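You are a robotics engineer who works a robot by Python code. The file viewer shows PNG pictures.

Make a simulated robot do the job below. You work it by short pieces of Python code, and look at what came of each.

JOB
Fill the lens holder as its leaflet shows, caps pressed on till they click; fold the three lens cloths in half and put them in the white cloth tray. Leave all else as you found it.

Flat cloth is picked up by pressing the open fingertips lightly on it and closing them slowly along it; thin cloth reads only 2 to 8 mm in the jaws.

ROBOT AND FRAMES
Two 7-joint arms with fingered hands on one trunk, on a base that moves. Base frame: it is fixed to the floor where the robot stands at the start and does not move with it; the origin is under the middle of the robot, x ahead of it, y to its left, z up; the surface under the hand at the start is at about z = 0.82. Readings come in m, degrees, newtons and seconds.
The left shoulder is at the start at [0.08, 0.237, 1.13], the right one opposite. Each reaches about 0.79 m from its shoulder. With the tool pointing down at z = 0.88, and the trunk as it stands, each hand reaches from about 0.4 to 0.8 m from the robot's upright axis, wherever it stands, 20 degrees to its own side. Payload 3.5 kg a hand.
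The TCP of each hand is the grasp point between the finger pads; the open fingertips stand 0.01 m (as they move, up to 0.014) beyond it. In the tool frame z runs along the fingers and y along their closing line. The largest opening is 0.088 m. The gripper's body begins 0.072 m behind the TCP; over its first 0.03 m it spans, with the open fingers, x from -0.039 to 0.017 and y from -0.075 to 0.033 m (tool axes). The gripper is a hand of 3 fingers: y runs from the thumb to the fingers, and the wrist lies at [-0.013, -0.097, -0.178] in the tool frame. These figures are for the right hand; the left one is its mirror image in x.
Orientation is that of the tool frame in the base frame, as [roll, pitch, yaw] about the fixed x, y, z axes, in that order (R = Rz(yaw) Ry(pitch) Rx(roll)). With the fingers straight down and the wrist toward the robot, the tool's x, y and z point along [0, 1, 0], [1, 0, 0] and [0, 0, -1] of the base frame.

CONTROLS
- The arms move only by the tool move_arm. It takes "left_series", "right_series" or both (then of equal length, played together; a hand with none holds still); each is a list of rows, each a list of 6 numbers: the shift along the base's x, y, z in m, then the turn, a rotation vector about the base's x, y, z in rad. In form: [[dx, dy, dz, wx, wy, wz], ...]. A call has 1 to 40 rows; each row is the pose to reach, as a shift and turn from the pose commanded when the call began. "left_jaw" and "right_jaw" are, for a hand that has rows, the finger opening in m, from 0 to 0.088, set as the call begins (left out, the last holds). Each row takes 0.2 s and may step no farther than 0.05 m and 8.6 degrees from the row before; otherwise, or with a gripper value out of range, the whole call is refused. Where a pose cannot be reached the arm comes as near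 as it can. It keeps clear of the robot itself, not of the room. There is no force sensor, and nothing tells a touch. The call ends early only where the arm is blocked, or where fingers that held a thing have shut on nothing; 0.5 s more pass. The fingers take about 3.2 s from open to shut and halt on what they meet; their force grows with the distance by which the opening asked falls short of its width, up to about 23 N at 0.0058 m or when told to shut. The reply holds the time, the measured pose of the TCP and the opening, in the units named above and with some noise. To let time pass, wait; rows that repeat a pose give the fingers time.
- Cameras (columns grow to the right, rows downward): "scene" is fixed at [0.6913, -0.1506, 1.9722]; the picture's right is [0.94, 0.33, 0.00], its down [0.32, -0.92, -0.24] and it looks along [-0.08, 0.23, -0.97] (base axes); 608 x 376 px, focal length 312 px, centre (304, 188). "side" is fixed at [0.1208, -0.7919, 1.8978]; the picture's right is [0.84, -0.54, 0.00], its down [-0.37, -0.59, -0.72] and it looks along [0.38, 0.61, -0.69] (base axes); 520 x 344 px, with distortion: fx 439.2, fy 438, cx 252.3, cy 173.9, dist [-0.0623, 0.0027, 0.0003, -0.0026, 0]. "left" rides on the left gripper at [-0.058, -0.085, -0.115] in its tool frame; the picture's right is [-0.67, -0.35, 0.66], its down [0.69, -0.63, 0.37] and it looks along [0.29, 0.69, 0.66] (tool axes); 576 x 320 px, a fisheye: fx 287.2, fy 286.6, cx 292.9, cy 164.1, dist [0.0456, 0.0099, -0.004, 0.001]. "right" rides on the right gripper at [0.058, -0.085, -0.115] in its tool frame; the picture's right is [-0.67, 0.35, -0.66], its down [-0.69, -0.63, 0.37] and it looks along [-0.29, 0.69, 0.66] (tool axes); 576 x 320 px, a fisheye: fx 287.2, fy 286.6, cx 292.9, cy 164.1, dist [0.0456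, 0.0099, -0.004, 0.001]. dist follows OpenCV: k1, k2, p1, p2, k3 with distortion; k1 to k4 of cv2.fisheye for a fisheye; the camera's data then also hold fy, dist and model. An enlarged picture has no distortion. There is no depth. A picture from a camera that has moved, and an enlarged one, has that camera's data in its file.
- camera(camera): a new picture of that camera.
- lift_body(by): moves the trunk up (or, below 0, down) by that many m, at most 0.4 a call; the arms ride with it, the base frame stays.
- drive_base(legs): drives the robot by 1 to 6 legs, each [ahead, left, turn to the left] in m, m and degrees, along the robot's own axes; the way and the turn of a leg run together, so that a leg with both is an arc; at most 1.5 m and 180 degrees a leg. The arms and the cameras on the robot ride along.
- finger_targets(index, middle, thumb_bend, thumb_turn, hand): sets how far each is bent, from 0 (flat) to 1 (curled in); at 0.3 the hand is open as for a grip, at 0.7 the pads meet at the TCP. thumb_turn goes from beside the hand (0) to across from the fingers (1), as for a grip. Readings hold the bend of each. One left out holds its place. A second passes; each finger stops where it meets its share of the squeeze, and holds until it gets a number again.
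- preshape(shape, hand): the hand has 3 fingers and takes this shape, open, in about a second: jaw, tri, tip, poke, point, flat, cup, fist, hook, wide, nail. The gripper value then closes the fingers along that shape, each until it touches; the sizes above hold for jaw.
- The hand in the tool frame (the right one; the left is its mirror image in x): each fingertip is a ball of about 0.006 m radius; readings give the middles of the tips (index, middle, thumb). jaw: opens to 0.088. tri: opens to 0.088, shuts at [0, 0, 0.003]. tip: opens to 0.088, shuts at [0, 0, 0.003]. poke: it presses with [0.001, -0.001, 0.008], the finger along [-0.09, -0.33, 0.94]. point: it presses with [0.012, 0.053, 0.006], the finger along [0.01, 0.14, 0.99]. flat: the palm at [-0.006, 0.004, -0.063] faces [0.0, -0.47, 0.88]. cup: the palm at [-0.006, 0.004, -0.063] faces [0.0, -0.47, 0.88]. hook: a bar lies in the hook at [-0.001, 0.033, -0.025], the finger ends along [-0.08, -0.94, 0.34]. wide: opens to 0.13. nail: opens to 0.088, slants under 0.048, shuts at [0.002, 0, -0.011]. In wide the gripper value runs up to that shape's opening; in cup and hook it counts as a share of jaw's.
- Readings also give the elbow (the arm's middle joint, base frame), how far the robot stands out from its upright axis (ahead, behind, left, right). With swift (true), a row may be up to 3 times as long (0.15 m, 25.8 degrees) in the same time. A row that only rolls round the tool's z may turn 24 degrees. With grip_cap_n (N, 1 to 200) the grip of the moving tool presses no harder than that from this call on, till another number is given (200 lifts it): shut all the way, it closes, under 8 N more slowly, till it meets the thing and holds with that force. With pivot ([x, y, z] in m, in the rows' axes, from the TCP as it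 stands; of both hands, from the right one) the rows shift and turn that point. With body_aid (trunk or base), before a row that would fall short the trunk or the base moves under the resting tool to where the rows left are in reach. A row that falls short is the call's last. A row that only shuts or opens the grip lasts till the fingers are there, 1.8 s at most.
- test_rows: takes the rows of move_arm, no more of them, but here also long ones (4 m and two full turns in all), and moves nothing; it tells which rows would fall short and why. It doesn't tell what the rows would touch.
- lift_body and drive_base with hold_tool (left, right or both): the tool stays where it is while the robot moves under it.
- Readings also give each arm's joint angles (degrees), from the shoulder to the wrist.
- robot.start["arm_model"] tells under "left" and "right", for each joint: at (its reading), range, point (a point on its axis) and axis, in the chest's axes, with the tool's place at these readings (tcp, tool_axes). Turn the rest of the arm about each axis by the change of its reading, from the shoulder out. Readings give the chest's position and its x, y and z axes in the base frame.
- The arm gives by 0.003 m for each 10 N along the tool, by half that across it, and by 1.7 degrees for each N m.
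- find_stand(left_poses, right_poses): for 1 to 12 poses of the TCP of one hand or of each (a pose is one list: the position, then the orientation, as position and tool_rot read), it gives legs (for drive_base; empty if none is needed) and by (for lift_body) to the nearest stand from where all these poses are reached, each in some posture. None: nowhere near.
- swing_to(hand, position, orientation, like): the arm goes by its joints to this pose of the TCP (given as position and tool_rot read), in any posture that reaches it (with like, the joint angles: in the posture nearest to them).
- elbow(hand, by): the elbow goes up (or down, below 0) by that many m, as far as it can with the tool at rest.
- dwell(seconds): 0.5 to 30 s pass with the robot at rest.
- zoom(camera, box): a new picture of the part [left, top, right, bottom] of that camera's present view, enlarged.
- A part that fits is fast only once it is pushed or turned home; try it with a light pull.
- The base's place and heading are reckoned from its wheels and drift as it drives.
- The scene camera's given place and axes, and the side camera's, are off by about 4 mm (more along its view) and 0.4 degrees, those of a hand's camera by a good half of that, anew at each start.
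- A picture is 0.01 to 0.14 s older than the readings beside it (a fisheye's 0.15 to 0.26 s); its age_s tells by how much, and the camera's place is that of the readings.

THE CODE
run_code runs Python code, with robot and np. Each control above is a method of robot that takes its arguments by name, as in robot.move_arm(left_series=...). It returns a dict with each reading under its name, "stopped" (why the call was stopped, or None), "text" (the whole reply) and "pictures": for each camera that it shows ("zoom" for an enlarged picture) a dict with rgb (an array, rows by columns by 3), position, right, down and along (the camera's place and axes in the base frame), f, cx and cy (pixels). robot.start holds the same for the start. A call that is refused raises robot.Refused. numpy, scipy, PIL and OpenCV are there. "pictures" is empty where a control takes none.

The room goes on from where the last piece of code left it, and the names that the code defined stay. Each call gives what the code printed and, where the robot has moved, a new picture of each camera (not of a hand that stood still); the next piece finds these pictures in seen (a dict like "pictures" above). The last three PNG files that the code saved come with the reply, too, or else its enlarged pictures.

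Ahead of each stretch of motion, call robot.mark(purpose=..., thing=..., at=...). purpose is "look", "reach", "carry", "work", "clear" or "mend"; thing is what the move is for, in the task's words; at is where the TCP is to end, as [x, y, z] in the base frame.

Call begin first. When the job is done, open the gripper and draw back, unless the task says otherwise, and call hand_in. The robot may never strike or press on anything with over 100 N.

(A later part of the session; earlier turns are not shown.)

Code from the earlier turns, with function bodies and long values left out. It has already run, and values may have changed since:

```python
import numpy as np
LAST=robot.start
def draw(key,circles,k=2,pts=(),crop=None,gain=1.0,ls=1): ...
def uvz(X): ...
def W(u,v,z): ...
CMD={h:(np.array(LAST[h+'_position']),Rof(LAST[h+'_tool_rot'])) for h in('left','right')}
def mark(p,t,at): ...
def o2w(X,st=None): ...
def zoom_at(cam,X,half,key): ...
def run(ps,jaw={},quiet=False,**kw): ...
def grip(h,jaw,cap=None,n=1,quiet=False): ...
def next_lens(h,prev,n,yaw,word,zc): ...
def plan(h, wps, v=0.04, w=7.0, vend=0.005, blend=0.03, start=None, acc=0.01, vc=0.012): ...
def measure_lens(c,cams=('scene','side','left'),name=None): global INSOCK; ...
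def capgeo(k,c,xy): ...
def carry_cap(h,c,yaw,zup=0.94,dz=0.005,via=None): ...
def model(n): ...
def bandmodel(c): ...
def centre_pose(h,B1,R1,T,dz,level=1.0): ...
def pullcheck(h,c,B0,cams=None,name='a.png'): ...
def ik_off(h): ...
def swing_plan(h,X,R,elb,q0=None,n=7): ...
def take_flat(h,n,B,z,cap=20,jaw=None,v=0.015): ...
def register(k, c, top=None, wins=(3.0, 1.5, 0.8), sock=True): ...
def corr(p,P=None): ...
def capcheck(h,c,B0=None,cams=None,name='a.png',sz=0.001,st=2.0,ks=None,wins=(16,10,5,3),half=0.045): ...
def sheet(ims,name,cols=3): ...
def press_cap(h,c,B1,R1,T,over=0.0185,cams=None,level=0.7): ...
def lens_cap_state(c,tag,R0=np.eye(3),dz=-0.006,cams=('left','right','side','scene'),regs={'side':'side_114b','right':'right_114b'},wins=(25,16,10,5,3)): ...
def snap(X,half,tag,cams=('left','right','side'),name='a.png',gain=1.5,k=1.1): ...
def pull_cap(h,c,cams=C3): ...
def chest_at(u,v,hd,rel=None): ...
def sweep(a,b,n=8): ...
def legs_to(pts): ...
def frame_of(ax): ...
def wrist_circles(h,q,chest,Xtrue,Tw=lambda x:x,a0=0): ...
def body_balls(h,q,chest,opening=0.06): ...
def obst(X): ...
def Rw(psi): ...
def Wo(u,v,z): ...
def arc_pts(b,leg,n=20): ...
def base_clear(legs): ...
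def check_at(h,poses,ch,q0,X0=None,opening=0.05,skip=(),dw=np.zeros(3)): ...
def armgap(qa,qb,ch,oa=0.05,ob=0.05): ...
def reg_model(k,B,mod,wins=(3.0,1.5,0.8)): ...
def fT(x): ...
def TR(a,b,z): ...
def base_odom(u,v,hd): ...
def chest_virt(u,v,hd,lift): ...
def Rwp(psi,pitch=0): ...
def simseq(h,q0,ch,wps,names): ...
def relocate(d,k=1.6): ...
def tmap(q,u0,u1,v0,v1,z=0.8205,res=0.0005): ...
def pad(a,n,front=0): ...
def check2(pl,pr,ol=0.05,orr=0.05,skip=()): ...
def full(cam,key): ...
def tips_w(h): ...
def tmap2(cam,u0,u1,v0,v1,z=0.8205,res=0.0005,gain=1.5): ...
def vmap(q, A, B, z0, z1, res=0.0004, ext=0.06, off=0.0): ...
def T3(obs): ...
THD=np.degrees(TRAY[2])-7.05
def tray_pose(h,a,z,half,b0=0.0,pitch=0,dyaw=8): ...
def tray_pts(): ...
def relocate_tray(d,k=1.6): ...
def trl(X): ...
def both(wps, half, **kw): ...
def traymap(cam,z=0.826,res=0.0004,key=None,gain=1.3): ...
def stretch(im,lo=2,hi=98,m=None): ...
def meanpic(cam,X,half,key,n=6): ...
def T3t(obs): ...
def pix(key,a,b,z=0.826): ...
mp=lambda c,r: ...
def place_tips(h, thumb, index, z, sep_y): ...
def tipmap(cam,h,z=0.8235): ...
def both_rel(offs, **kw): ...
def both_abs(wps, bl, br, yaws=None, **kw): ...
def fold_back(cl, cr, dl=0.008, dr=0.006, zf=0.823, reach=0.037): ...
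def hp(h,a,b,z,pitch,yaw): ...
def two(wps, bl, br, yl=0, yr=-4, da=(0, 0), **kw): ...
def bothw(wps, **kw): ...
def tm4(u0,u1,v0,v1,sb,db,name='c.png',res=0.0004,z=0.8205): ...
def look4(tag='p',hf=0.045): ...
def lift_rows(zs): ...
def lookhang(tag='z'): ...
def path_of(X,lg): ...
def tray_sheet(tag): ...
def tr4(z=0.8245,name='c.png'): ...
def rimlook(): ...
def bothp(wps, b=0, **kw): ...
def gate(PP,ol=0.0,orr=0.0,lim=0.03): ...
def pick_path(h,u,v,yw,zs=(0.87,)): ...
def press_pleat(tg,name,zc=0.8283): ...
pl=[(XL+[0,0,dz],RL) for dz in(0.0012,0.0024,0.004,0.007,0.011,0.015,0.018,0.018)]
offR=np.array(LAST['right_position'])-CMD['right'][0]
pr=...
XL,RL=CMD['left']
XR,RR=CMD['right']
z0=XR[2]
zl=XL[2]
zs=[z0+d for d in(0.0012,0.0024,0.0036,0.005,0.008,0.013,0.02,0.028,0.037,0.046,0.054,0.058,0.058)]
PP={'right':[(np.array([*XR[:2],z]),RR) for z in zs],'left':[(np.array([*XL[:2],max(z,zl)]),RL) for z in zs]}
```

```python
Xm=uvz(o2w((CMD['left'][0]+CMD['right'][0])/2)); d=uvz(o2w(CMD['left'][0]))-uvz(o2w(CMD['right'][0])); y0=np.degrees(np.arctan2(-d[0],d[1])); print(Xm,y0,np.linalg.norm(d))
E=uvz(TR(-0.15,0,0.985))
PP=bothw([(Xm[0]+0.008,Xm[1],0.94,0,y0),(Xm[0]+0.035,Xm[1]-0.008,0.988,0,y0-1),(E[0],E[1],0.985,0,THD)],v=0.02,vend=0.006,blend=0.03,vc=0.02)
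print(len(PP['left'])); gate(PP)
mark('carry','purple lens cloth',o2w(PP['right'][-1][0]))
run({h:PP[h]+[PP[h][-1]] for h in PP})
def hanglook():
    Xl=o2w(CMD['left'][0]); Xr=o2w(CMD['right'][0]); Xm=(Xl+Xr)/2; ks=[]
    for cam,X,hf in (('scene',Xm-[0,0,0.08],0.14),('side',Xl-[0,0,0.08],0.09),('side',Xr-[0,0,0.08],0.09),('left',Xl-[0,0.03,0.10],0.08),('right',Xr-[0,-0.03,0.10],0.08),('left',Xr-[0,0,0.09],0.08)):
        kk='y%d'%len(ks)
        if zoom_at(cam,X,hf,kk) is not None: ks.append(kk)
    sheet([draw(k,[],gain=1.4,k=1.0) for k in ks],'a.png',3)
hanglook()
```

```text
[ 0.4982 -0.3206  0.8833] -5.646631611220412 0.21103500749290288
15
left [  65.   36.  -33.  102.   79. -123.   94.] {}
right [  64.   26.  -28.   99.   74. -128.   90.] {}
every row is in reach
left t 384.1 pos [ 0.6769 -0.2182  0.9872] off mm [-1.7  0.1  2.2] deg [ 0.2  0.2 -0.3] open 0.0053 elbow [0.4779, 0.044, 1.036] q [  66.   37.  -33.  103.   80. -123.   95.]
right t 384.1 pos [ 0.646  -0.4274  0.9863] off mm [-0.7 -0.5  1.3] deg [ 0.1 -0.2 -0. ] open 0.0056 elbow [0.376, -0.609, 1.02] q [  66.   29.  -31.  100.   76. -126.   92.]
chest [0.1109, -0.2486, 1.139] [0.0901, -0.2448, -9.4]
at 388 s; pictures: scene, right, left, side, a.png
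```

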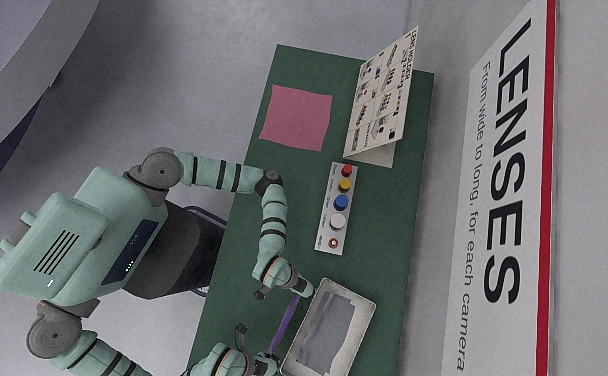

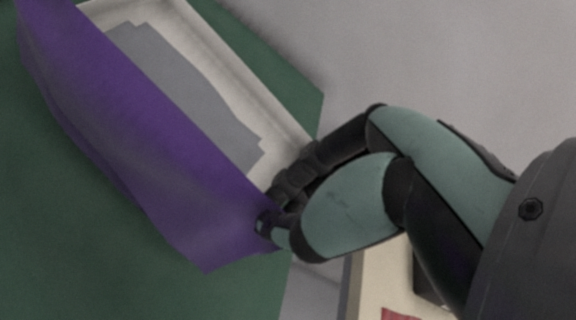

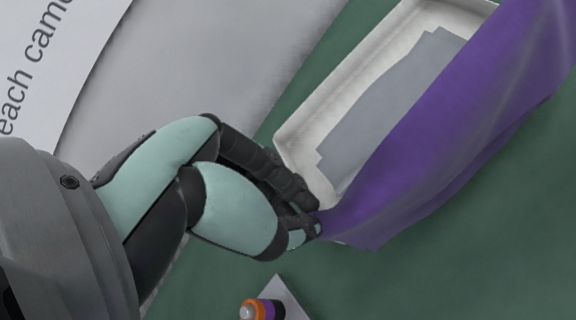

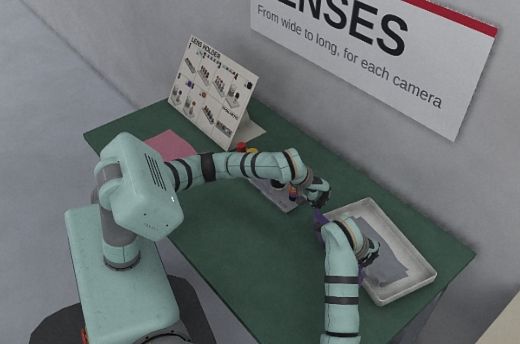

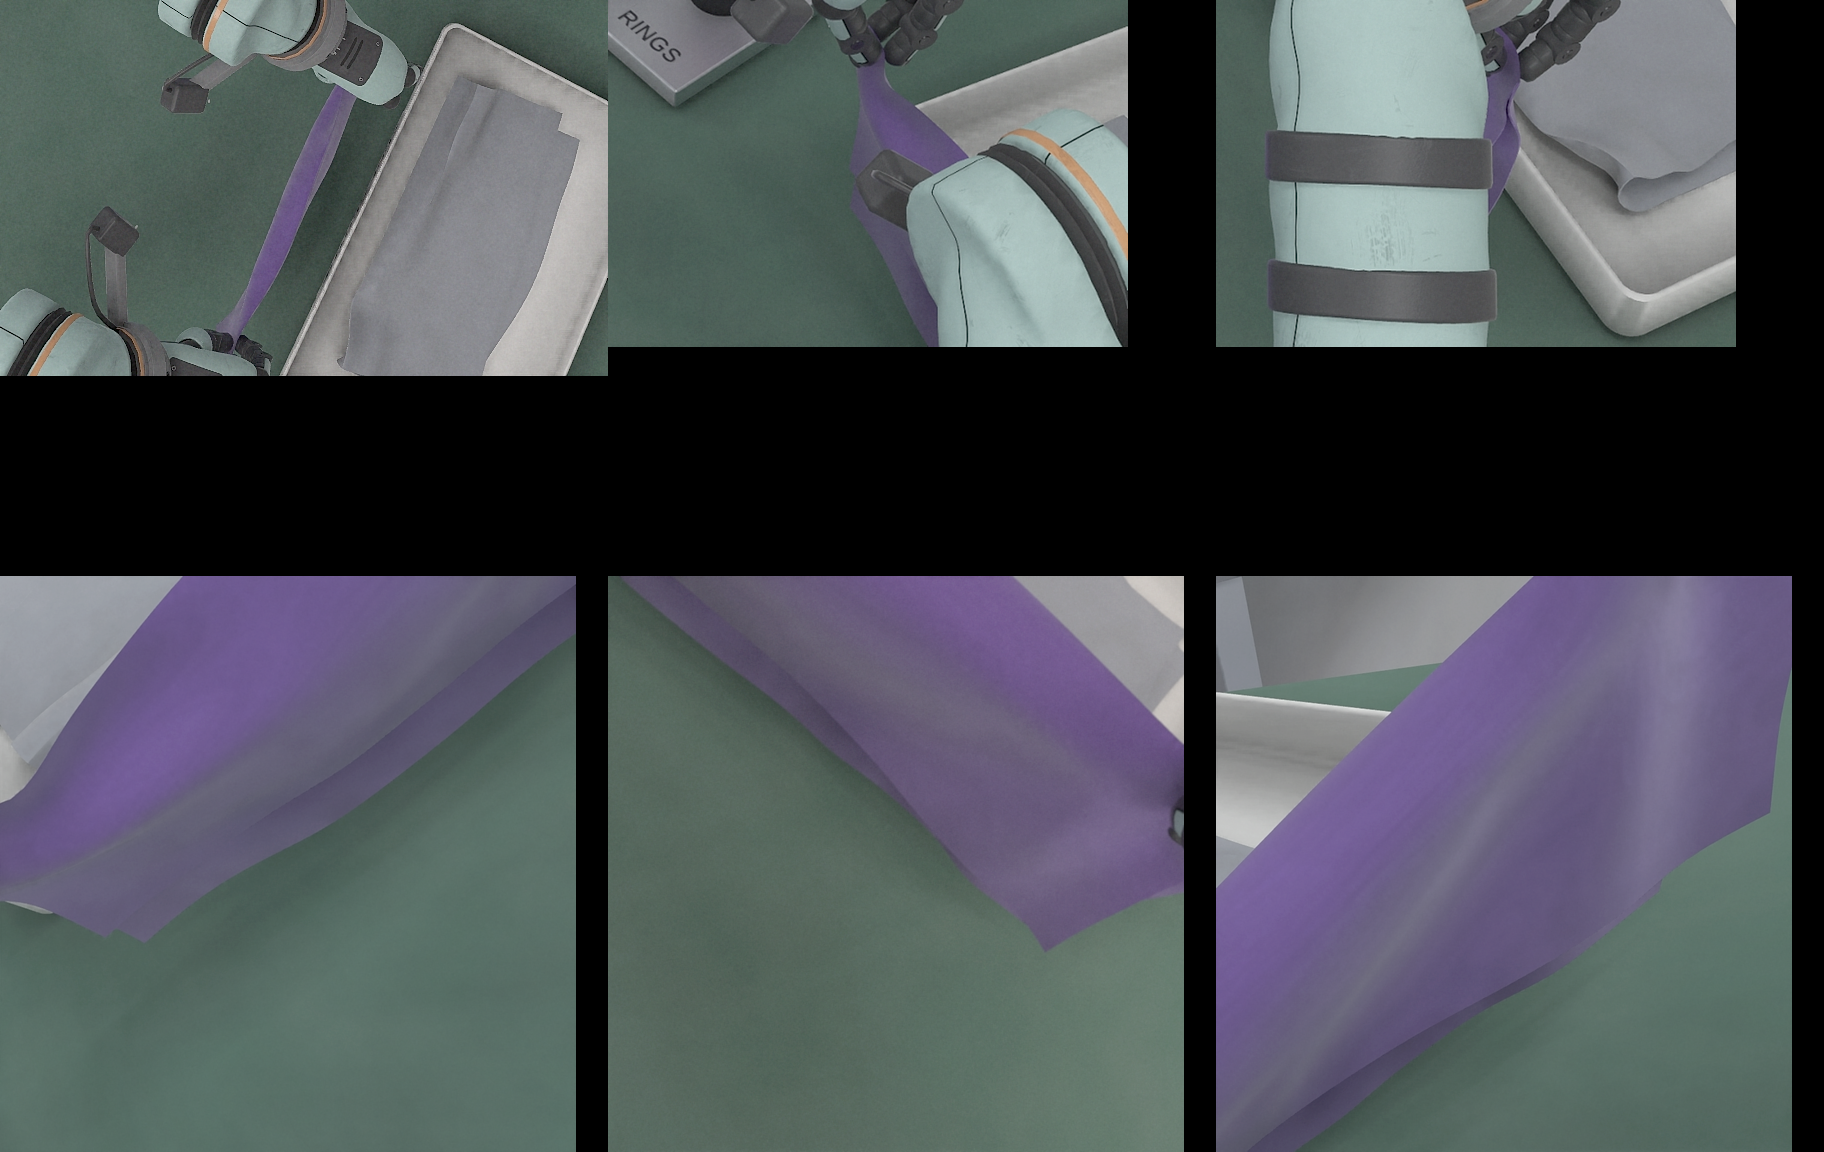

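```python
print('L near',T3t([('y3',(105,361)),('y1',(242,168))]))
print('L far',T3t([('y3',(145,366)),('y1',(244,207))]))
print('R near',T3t([('y4',(438,375)),('y5',(555,236))]))
for h in('left','right'): print(h,np.round(trl(o2w(np.array(LAST[h+'_position']))),4))
Xl=o2w(CMD['left'][0]); Xr=o2w(CMD['right'][0]); ks=[]
for cam,X,hf in (('right',Xl-[0,0,0.11],0.05),('left',Xl-[0,0,0.12],0.035),('side',Xl-[0,0,0.11],0.04),('right',(Xl+Xr)/2-[0,0,0.12],0.06),('left',(Xl+Xr)/2-[0,0,0.12],0.06),('side',Xr-[0,0,0.07],0.06)):
    kk='x%d'%len(ks)
    if zoom_at(cam,X,hf,kk) is not None: ks.append(kk)
sheet([draw(k,[],gain=1.6,k=1.0) for k in ks],'a.png',3)
```

```text
L near (array([-0.1477,  0.1199,  0.892 ]), [0.0006, 0.0006])
L far (array([-0.1429,  0.1208,  0.8611]), [0.0005, 0.0005])
R near (array([-0.167, -0.124,  0.887]), [0.001, 0.001])
left [-0.1517  0.1054  0.9872]
right [-0.1506 -0.1061  0.9863]
at 390 s; pictures: a.png
```

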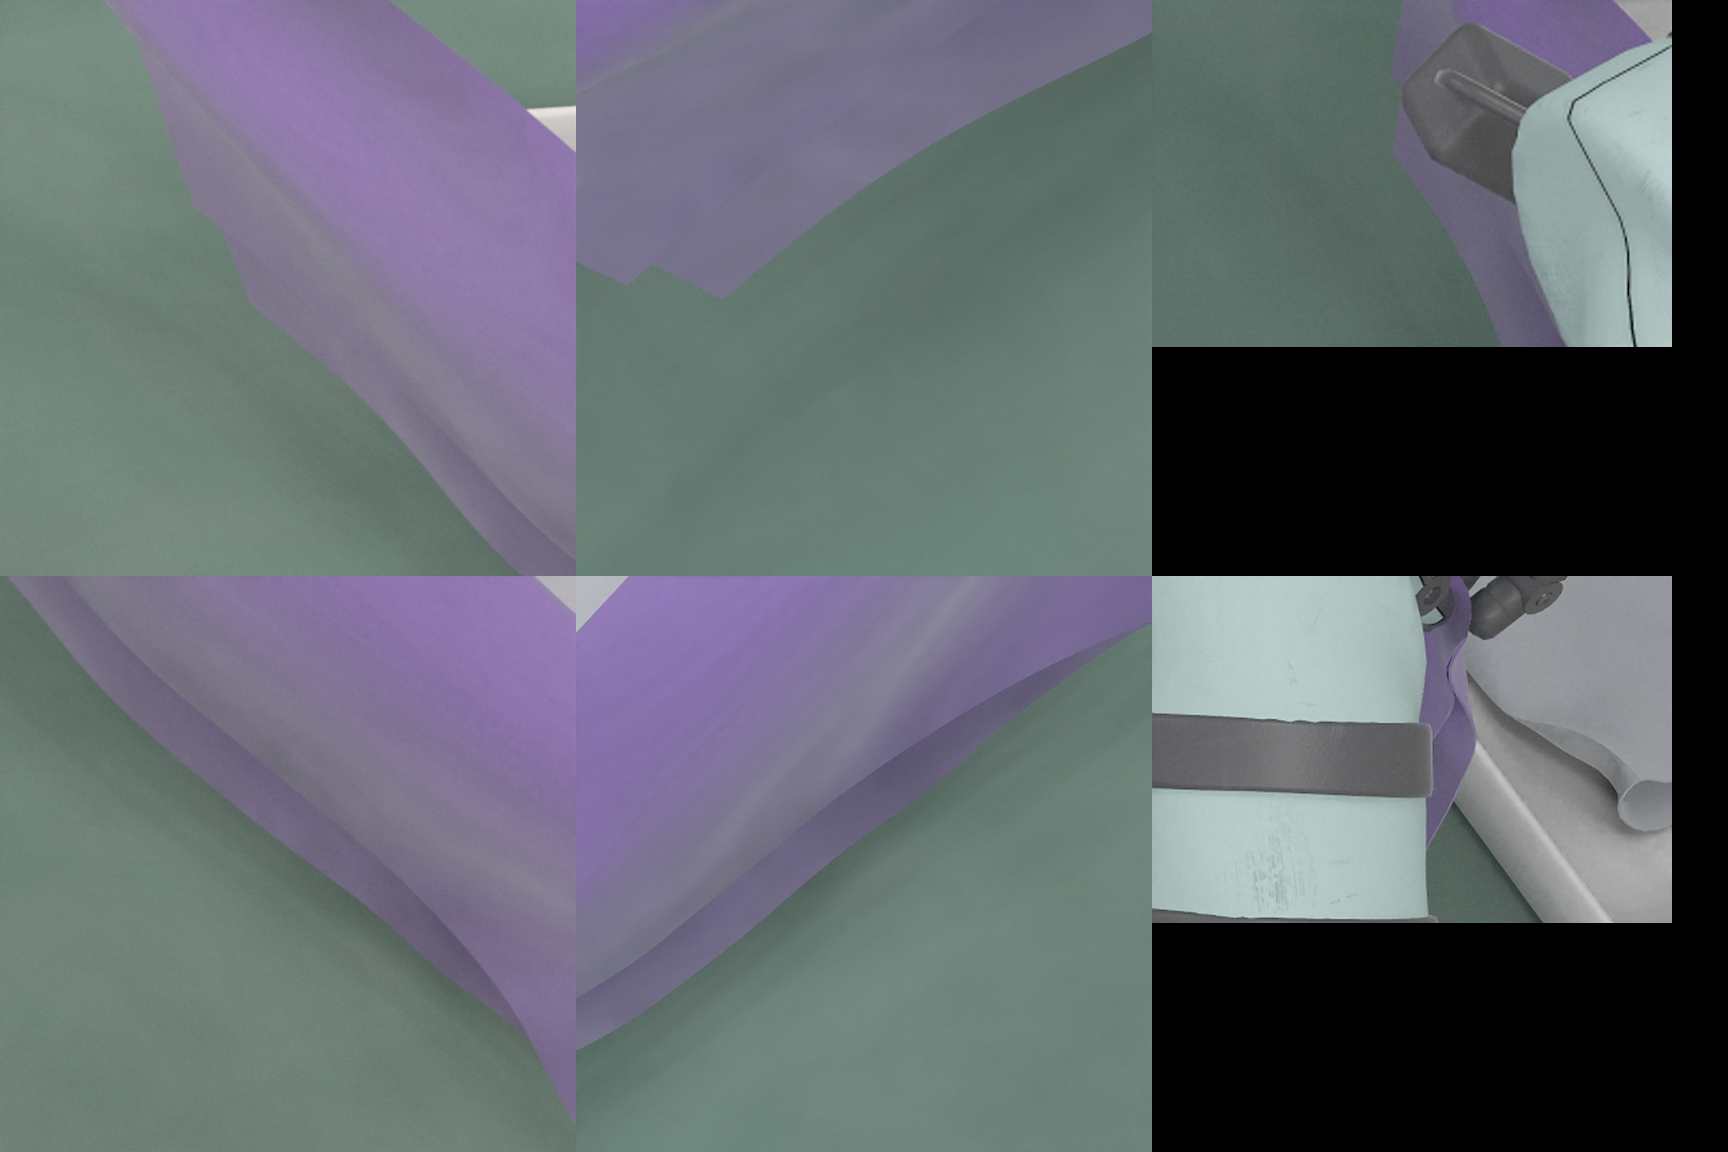

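```python
for pe in(15,25):
    PP=bothp([(-0.064,0.986,0),(-0.057,0.958,0),(-0.049,0.928,4),(0.0,0.884,pe*0.65),(0.04,0.853,pe)],v=0.016,vend=0.005,blend=0.015,vc=0.012)
    print(len(PP['left'])); ql,qr=check2(PP['left'],PP['right'],0.0,0.0); print([round(q[3]) for q in qr])
```

```text
18
left end [ 74.  19. -45.  39.  36. -50.  56.] {}
right end [ 77.  13. -44.  30.  35. -46.  52.] {}
max j4 99.0 96.0 max j7 91.0 89.0 gap (0.048, 'cam', 'cam', 0)
every row is in reach
[96, 91, 86, 81, 77, 73, 71, 71, 71, 69, 65, 61, 56, 51, 45, 40, 35, 30]
18
left end [ 68.  22. -46.  49.  19. -46.  70.] {}
right end [ 71.  17. -46.  43.  17. -44.  68.] {}
max j4 99.0 96.0 max j7 91.0 89.0 gap (0.048, 'cam', 'cam', 0)
every row is in reach
[96, 91, 86, 81, 77, 73, 71, 71, 71, 70, 68, 65, 62, 58, 54, 50, 46, 43]
at 390 s; pictures: scene, side
```

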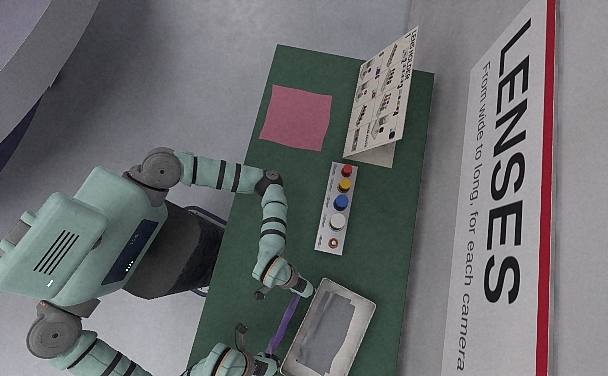

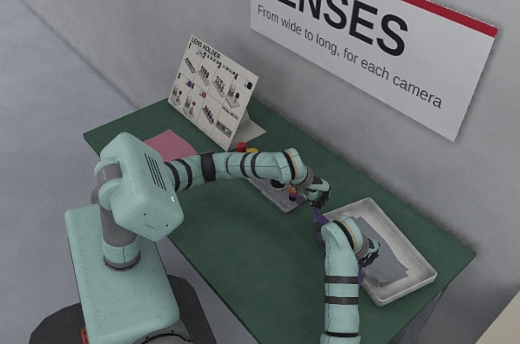

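```python
PP=bothp([(-0.064,0.986,0),(-0.057,0.958,0),(-0.049,0.924,3)],v=0.016,vend=0.005,blend=0.015,vc=0.012)
gate(PP)
mark('carry','purple lens cloth',TR(0.04,-0.106,0.853))
run({h:PP[h]+[PP[h][-1]] for h in PP})
ks=[]
for cam,X,hf in (('scene',TR(-0.04,0,0.85),0.13),('side',TR(-0.045,0.11,0.85),0.06),('side',TR(-0.045,-0.115,0.85),0.06),('left',TR(-0.045,0.08,0.84),0.06),('right',TR(-0.045,-0.09,0.84),0.06),('left',TR(-0.045,-0.07,0.84),0.07)):
    kk='y%d'%len(ks)
    if zoom_at(cam,X,hf,kk) is not None: ks.append(kk)
sheet([draw(k,[],gain=1.5,k=1.0) for k in ks],'a.png',3)
```

```text
left [ 68.  29. -37.  74.  58. -92.  70.] {}
right [ 70.  24. -35.  70.  55. -92.  67.] {}
every row is in reach
left t 392.6 pos [ 0.7769 -0.2333  0.9262] off mm [-1.5  0.3  2.2] deg [ 0.1 -0.2 -0.4] open 0.0053 elbow [0.483, 0.003, 1.029] q [ 68.  30. -36.  75.  58. -93.  70.]
right t 392.6 pos [ 0.7458 -0.442   0.9259] off mm [-0.7  0.2  1.9] deg [ 0.1  0.2 -0. ] open 0.0053 elbow [0.393, -0.577, 1.028] q [ 70.  24. -35.  71.  55. -93.  67.]
chest [0.1112, -0.2486, 1.139] [0.0901, -0.2448, -9.4]
at 393 s; pictures: scene, right, left, side, a.png
```

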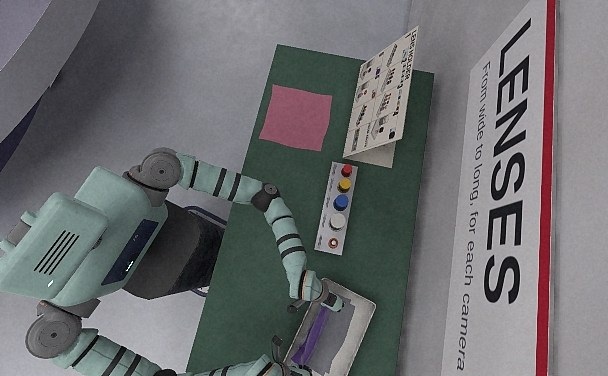

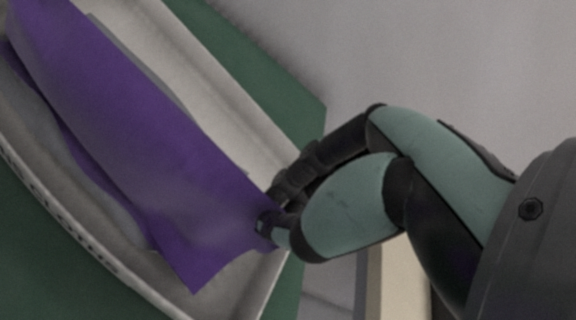

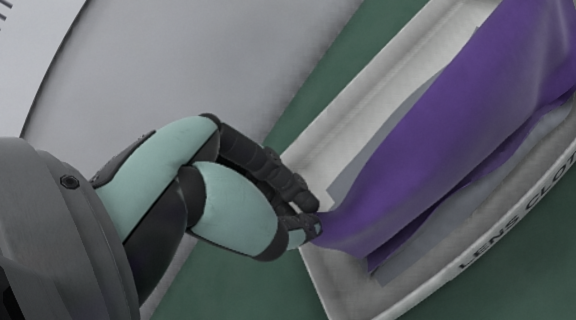

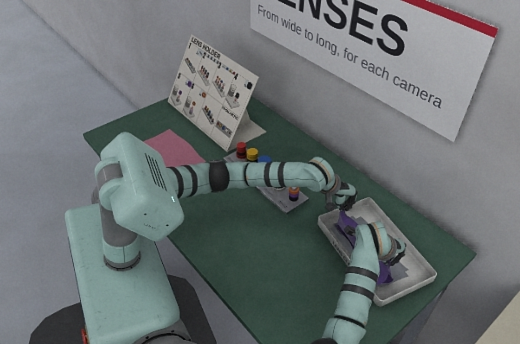

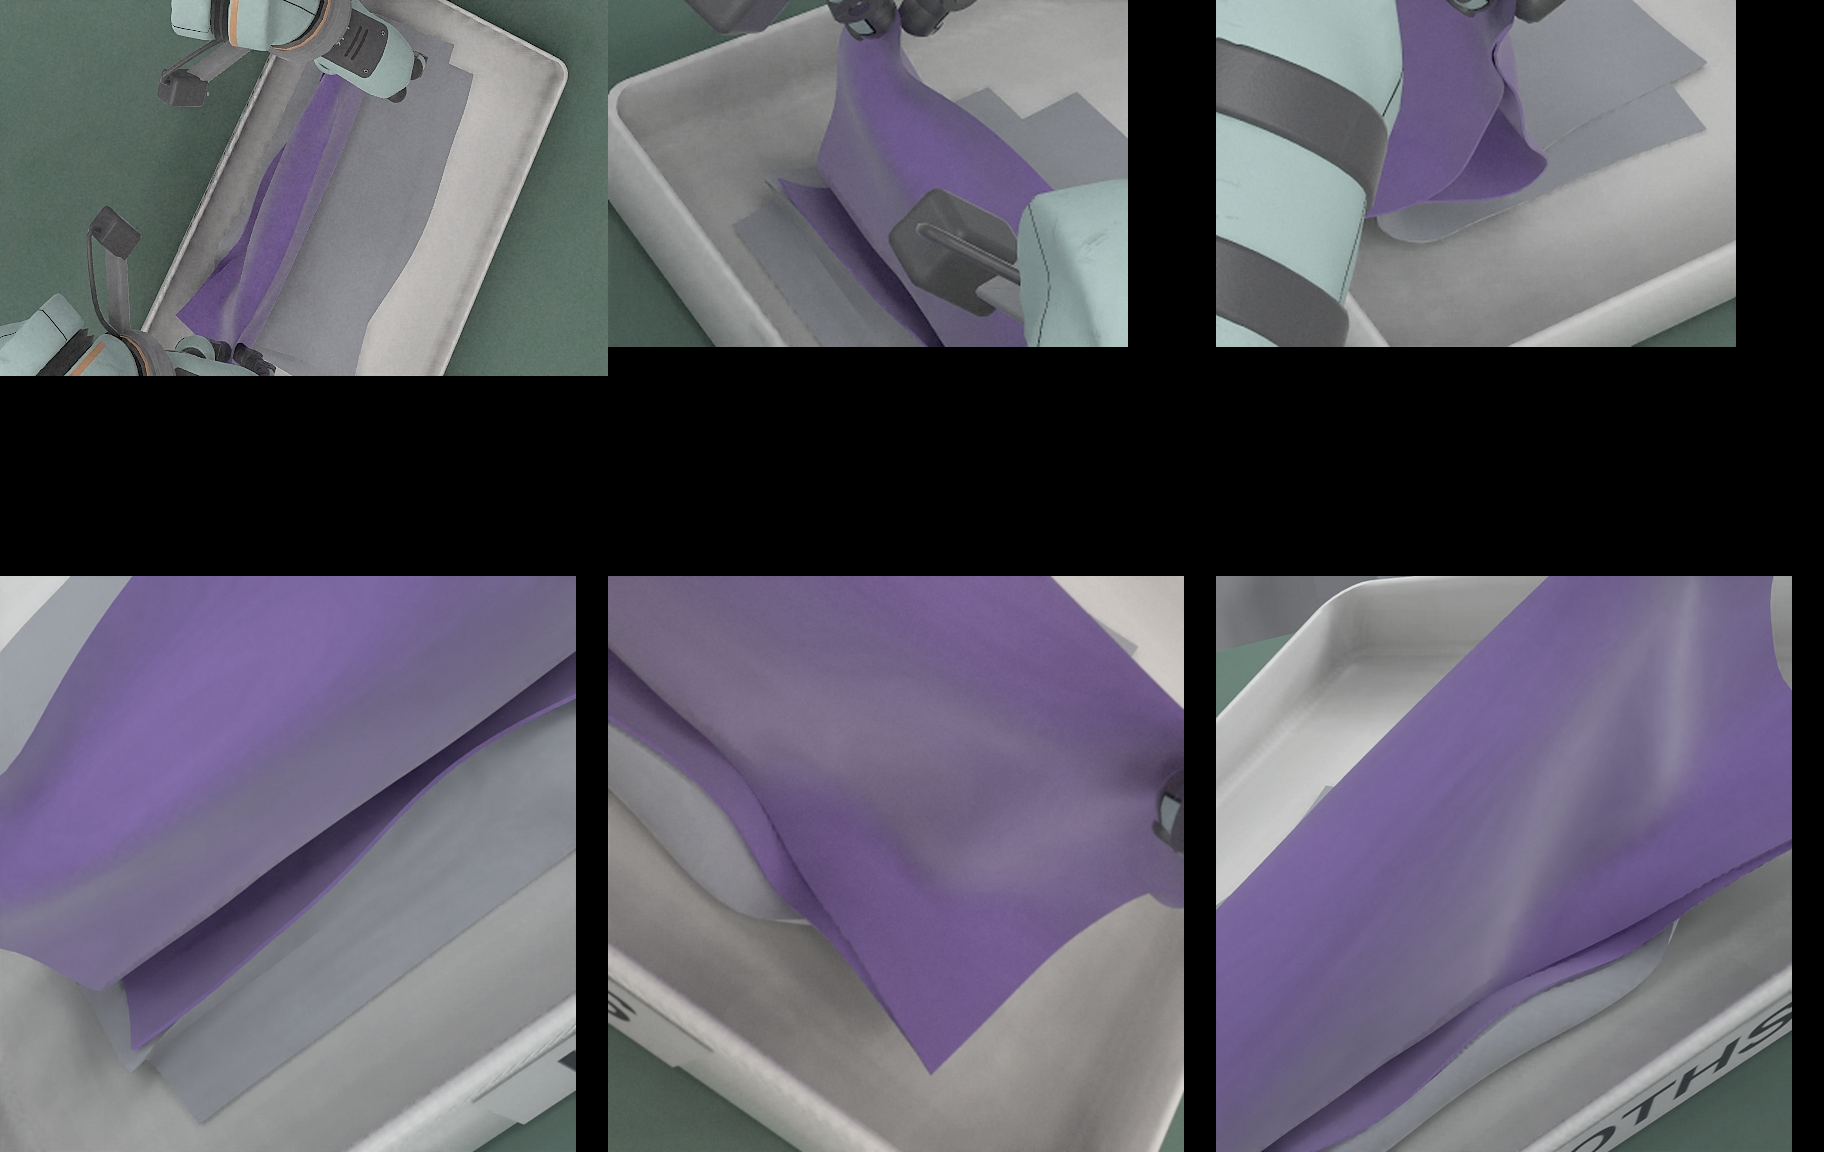

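```python
def bothq(wps,b=0,**kw):
    W_=[]
    for a,z,p,y in wps:
        u=uvz(TR(a,b,z)); W_.append((u[0],u[1],z,p,THD+y))
    return bothw(W_,**kw)
PP=bothq([(-0.003,0.884,13,-1),(0.038,0.851,20,-1.5)],v=0.012,vend=0.005,blend=0.015,vc=0.012)
gate(PP)
run({h:PP[h]+[PP[h][-1]] for h in PP})
tr4(z=0.83)
ks=[]
for cam,X,hf in (('scene',TR(0.0,0,0.84),0.13),('side',TR(0.0,0.11,0.84),0.08),('side',TR(0.0,-0.115,0.84),0.08),('left',TR(0.04,0.08,0.84),0.06),('right',TR(0.04,-0.09,0.84),0.06)):
    kk='y%d'%len(ks)
    if zoom_at(cam,X,hf,kk) is not None: ks.append(kk)
sheet([draw(k,[],gain=1.5,k=1.0) for k in ks],'a.png',3)
```

```text
left [ 70.  21. -45.  44.  29. -46.  60.] {}
right [ 72.  16. -46.  41.  25. -48.  64.] {}
every row is in reach
left t 396.0 pos [ 0.8665 -0.2469  0.853 ] off mm [-0.7  0.3  2. ] deg [ 0.4  0.  -0.1] open 0.0053 elbow [0.48, -0.045, 1.021] q [ 70.  21. -44.  45.  28. -47.  60.]
right t 396.0 pos [ 0.8291 -0.4555  0.8525] off mm [-0.7 -0.6  1.5] deg [-0.2 -0.1 -0.1] open 0.0053 elbow [0.401, -0.531, 1.023] q [ 72.  16. -44.  42.  24. -49.  64.]
chest [0.1114, -0.2487, 1.139] [0.0901, -0.2448, -9.4]
at 396 s; pictures: scene, right, left, side, c.png, a.png
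```

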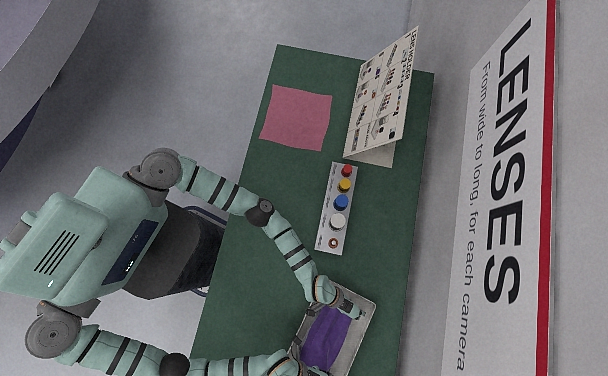

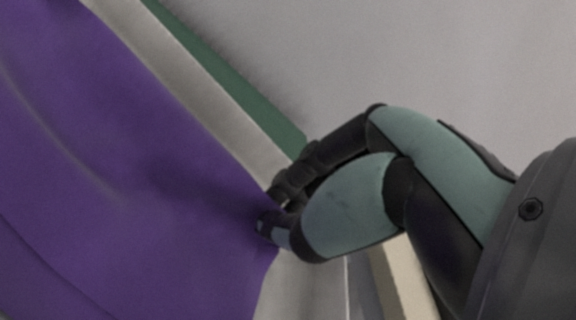

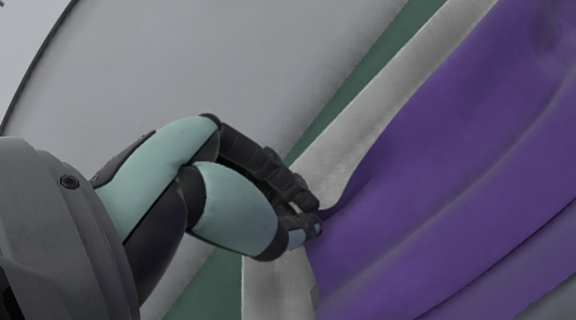

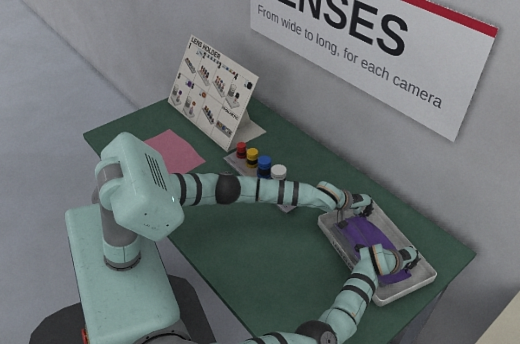

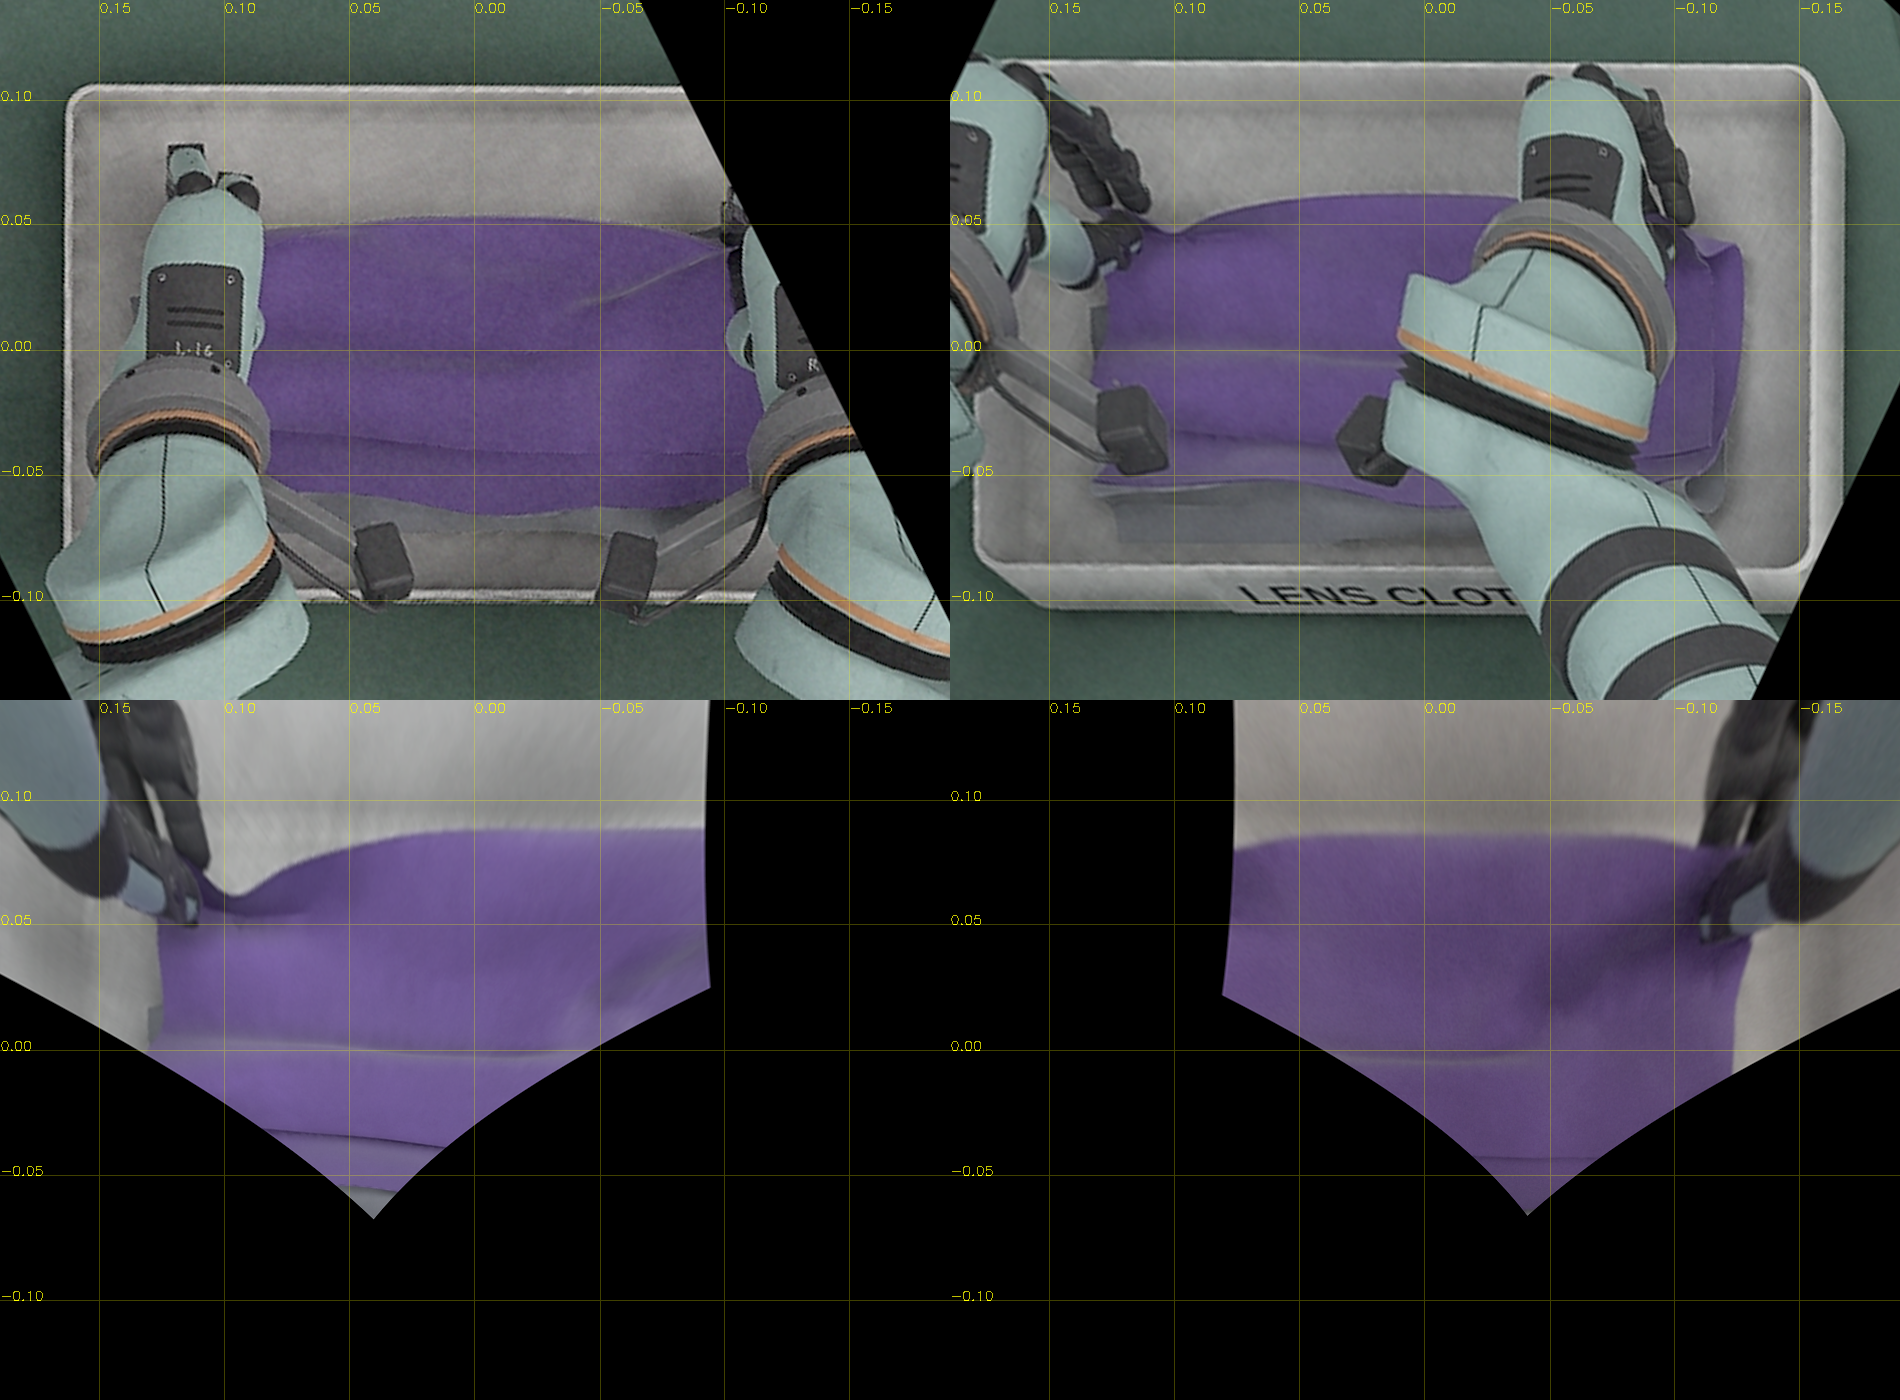

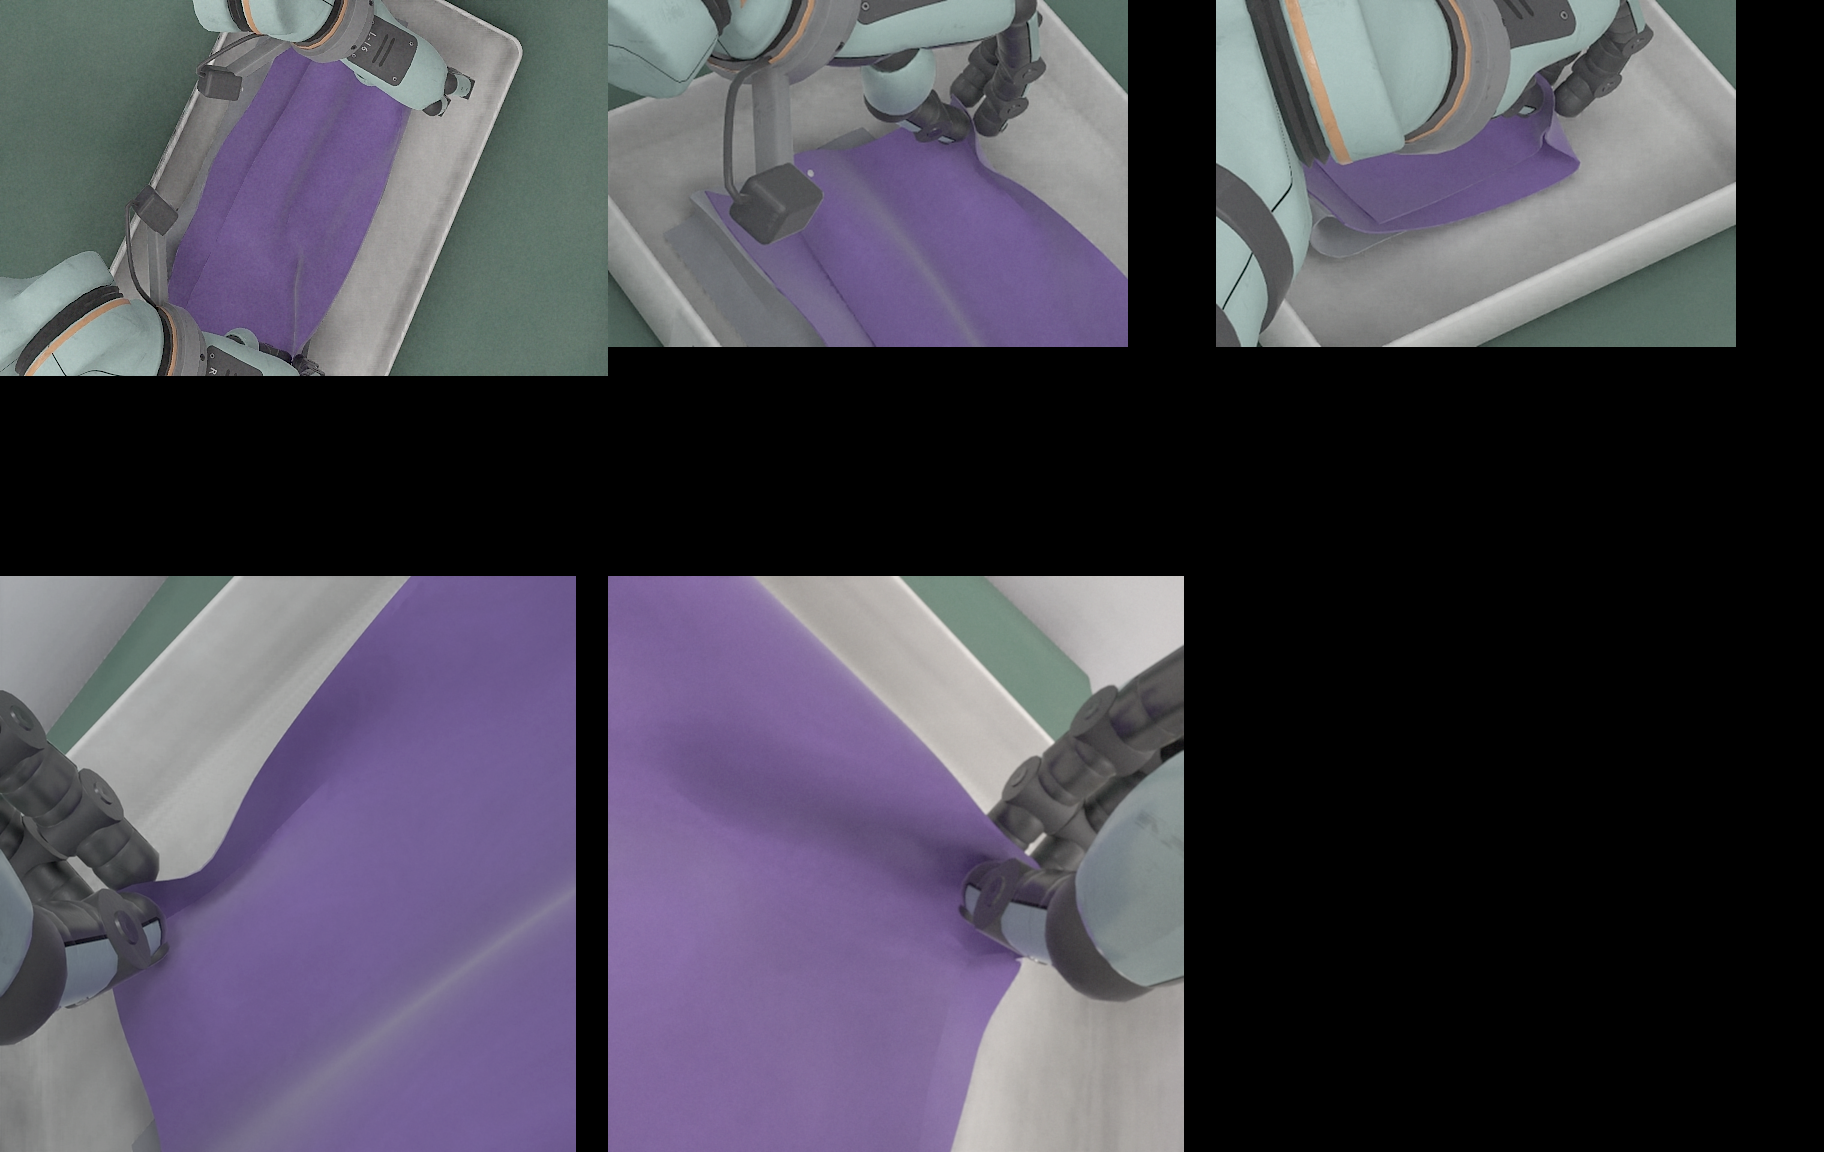

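```python
PP=bothq([(0.05,0.855,25,-1.5)],v=0.004,vend=0.003,w=2.0)
print(len(PP['left'])); gate(PP,0.028,0.028)
mark('clear','purple lens cloth',TR(0.03,-0.106,0.93))
run({h:PP[h]+[PP[h][-1]]*2 for h in PP},{'left':0.028,'right':0.028})
ks=[]
for cam,X,hf in (('scene',TR(0.0,0,0.84),0.13),('side',TR(0.03,0.11,0.84),0.06),('side',TR(0.03,-0.115,0.84),0.06),('left',TR(0.05,0.08,0.84),0.06),('right',TR(0.05,-0.09,0.84),0.06)):
    kk='y%d'%len(ks)
    if zoom_at(cam,X,hf,kk) is not None: ks.append(kk)
sheet([draw(k,[],gain=1.5,k=1.0) for k in ks],'a.png',3)
```

```text
4
left [ 70.  20. -45.  42.  20. -40.  64.] {}
right [ 73.  15. -46.  38.  16. -42.  68.] {}
every row is in reach
left t 397.3 pos [ 0.8785 -0.2488  0.8568] off mm [-0.5  0.2  1.8] deg [-0.   0.1 -0.1] open 0.0269 elbow [0.479, -0.049, 1.019] q [ 70.  20. -45.  43.  20. -41.  64.]
right t 397.3 pos [ 0.8412 -0.4563  0.8566] off mm [-0.4  0.4  1.6] deg [ 0.2  0.2 -0.1] open 0.0283 elbow [0.4031, -0.525, 1.024] q [ 72.  15. -46.  39.  16. -43.  68.]
chest [0.1115, -0.2486, 1.139] [0.0901, -0.2448, -9.4]
at 397 s; pictures: scene, right, left, side, a.png
```

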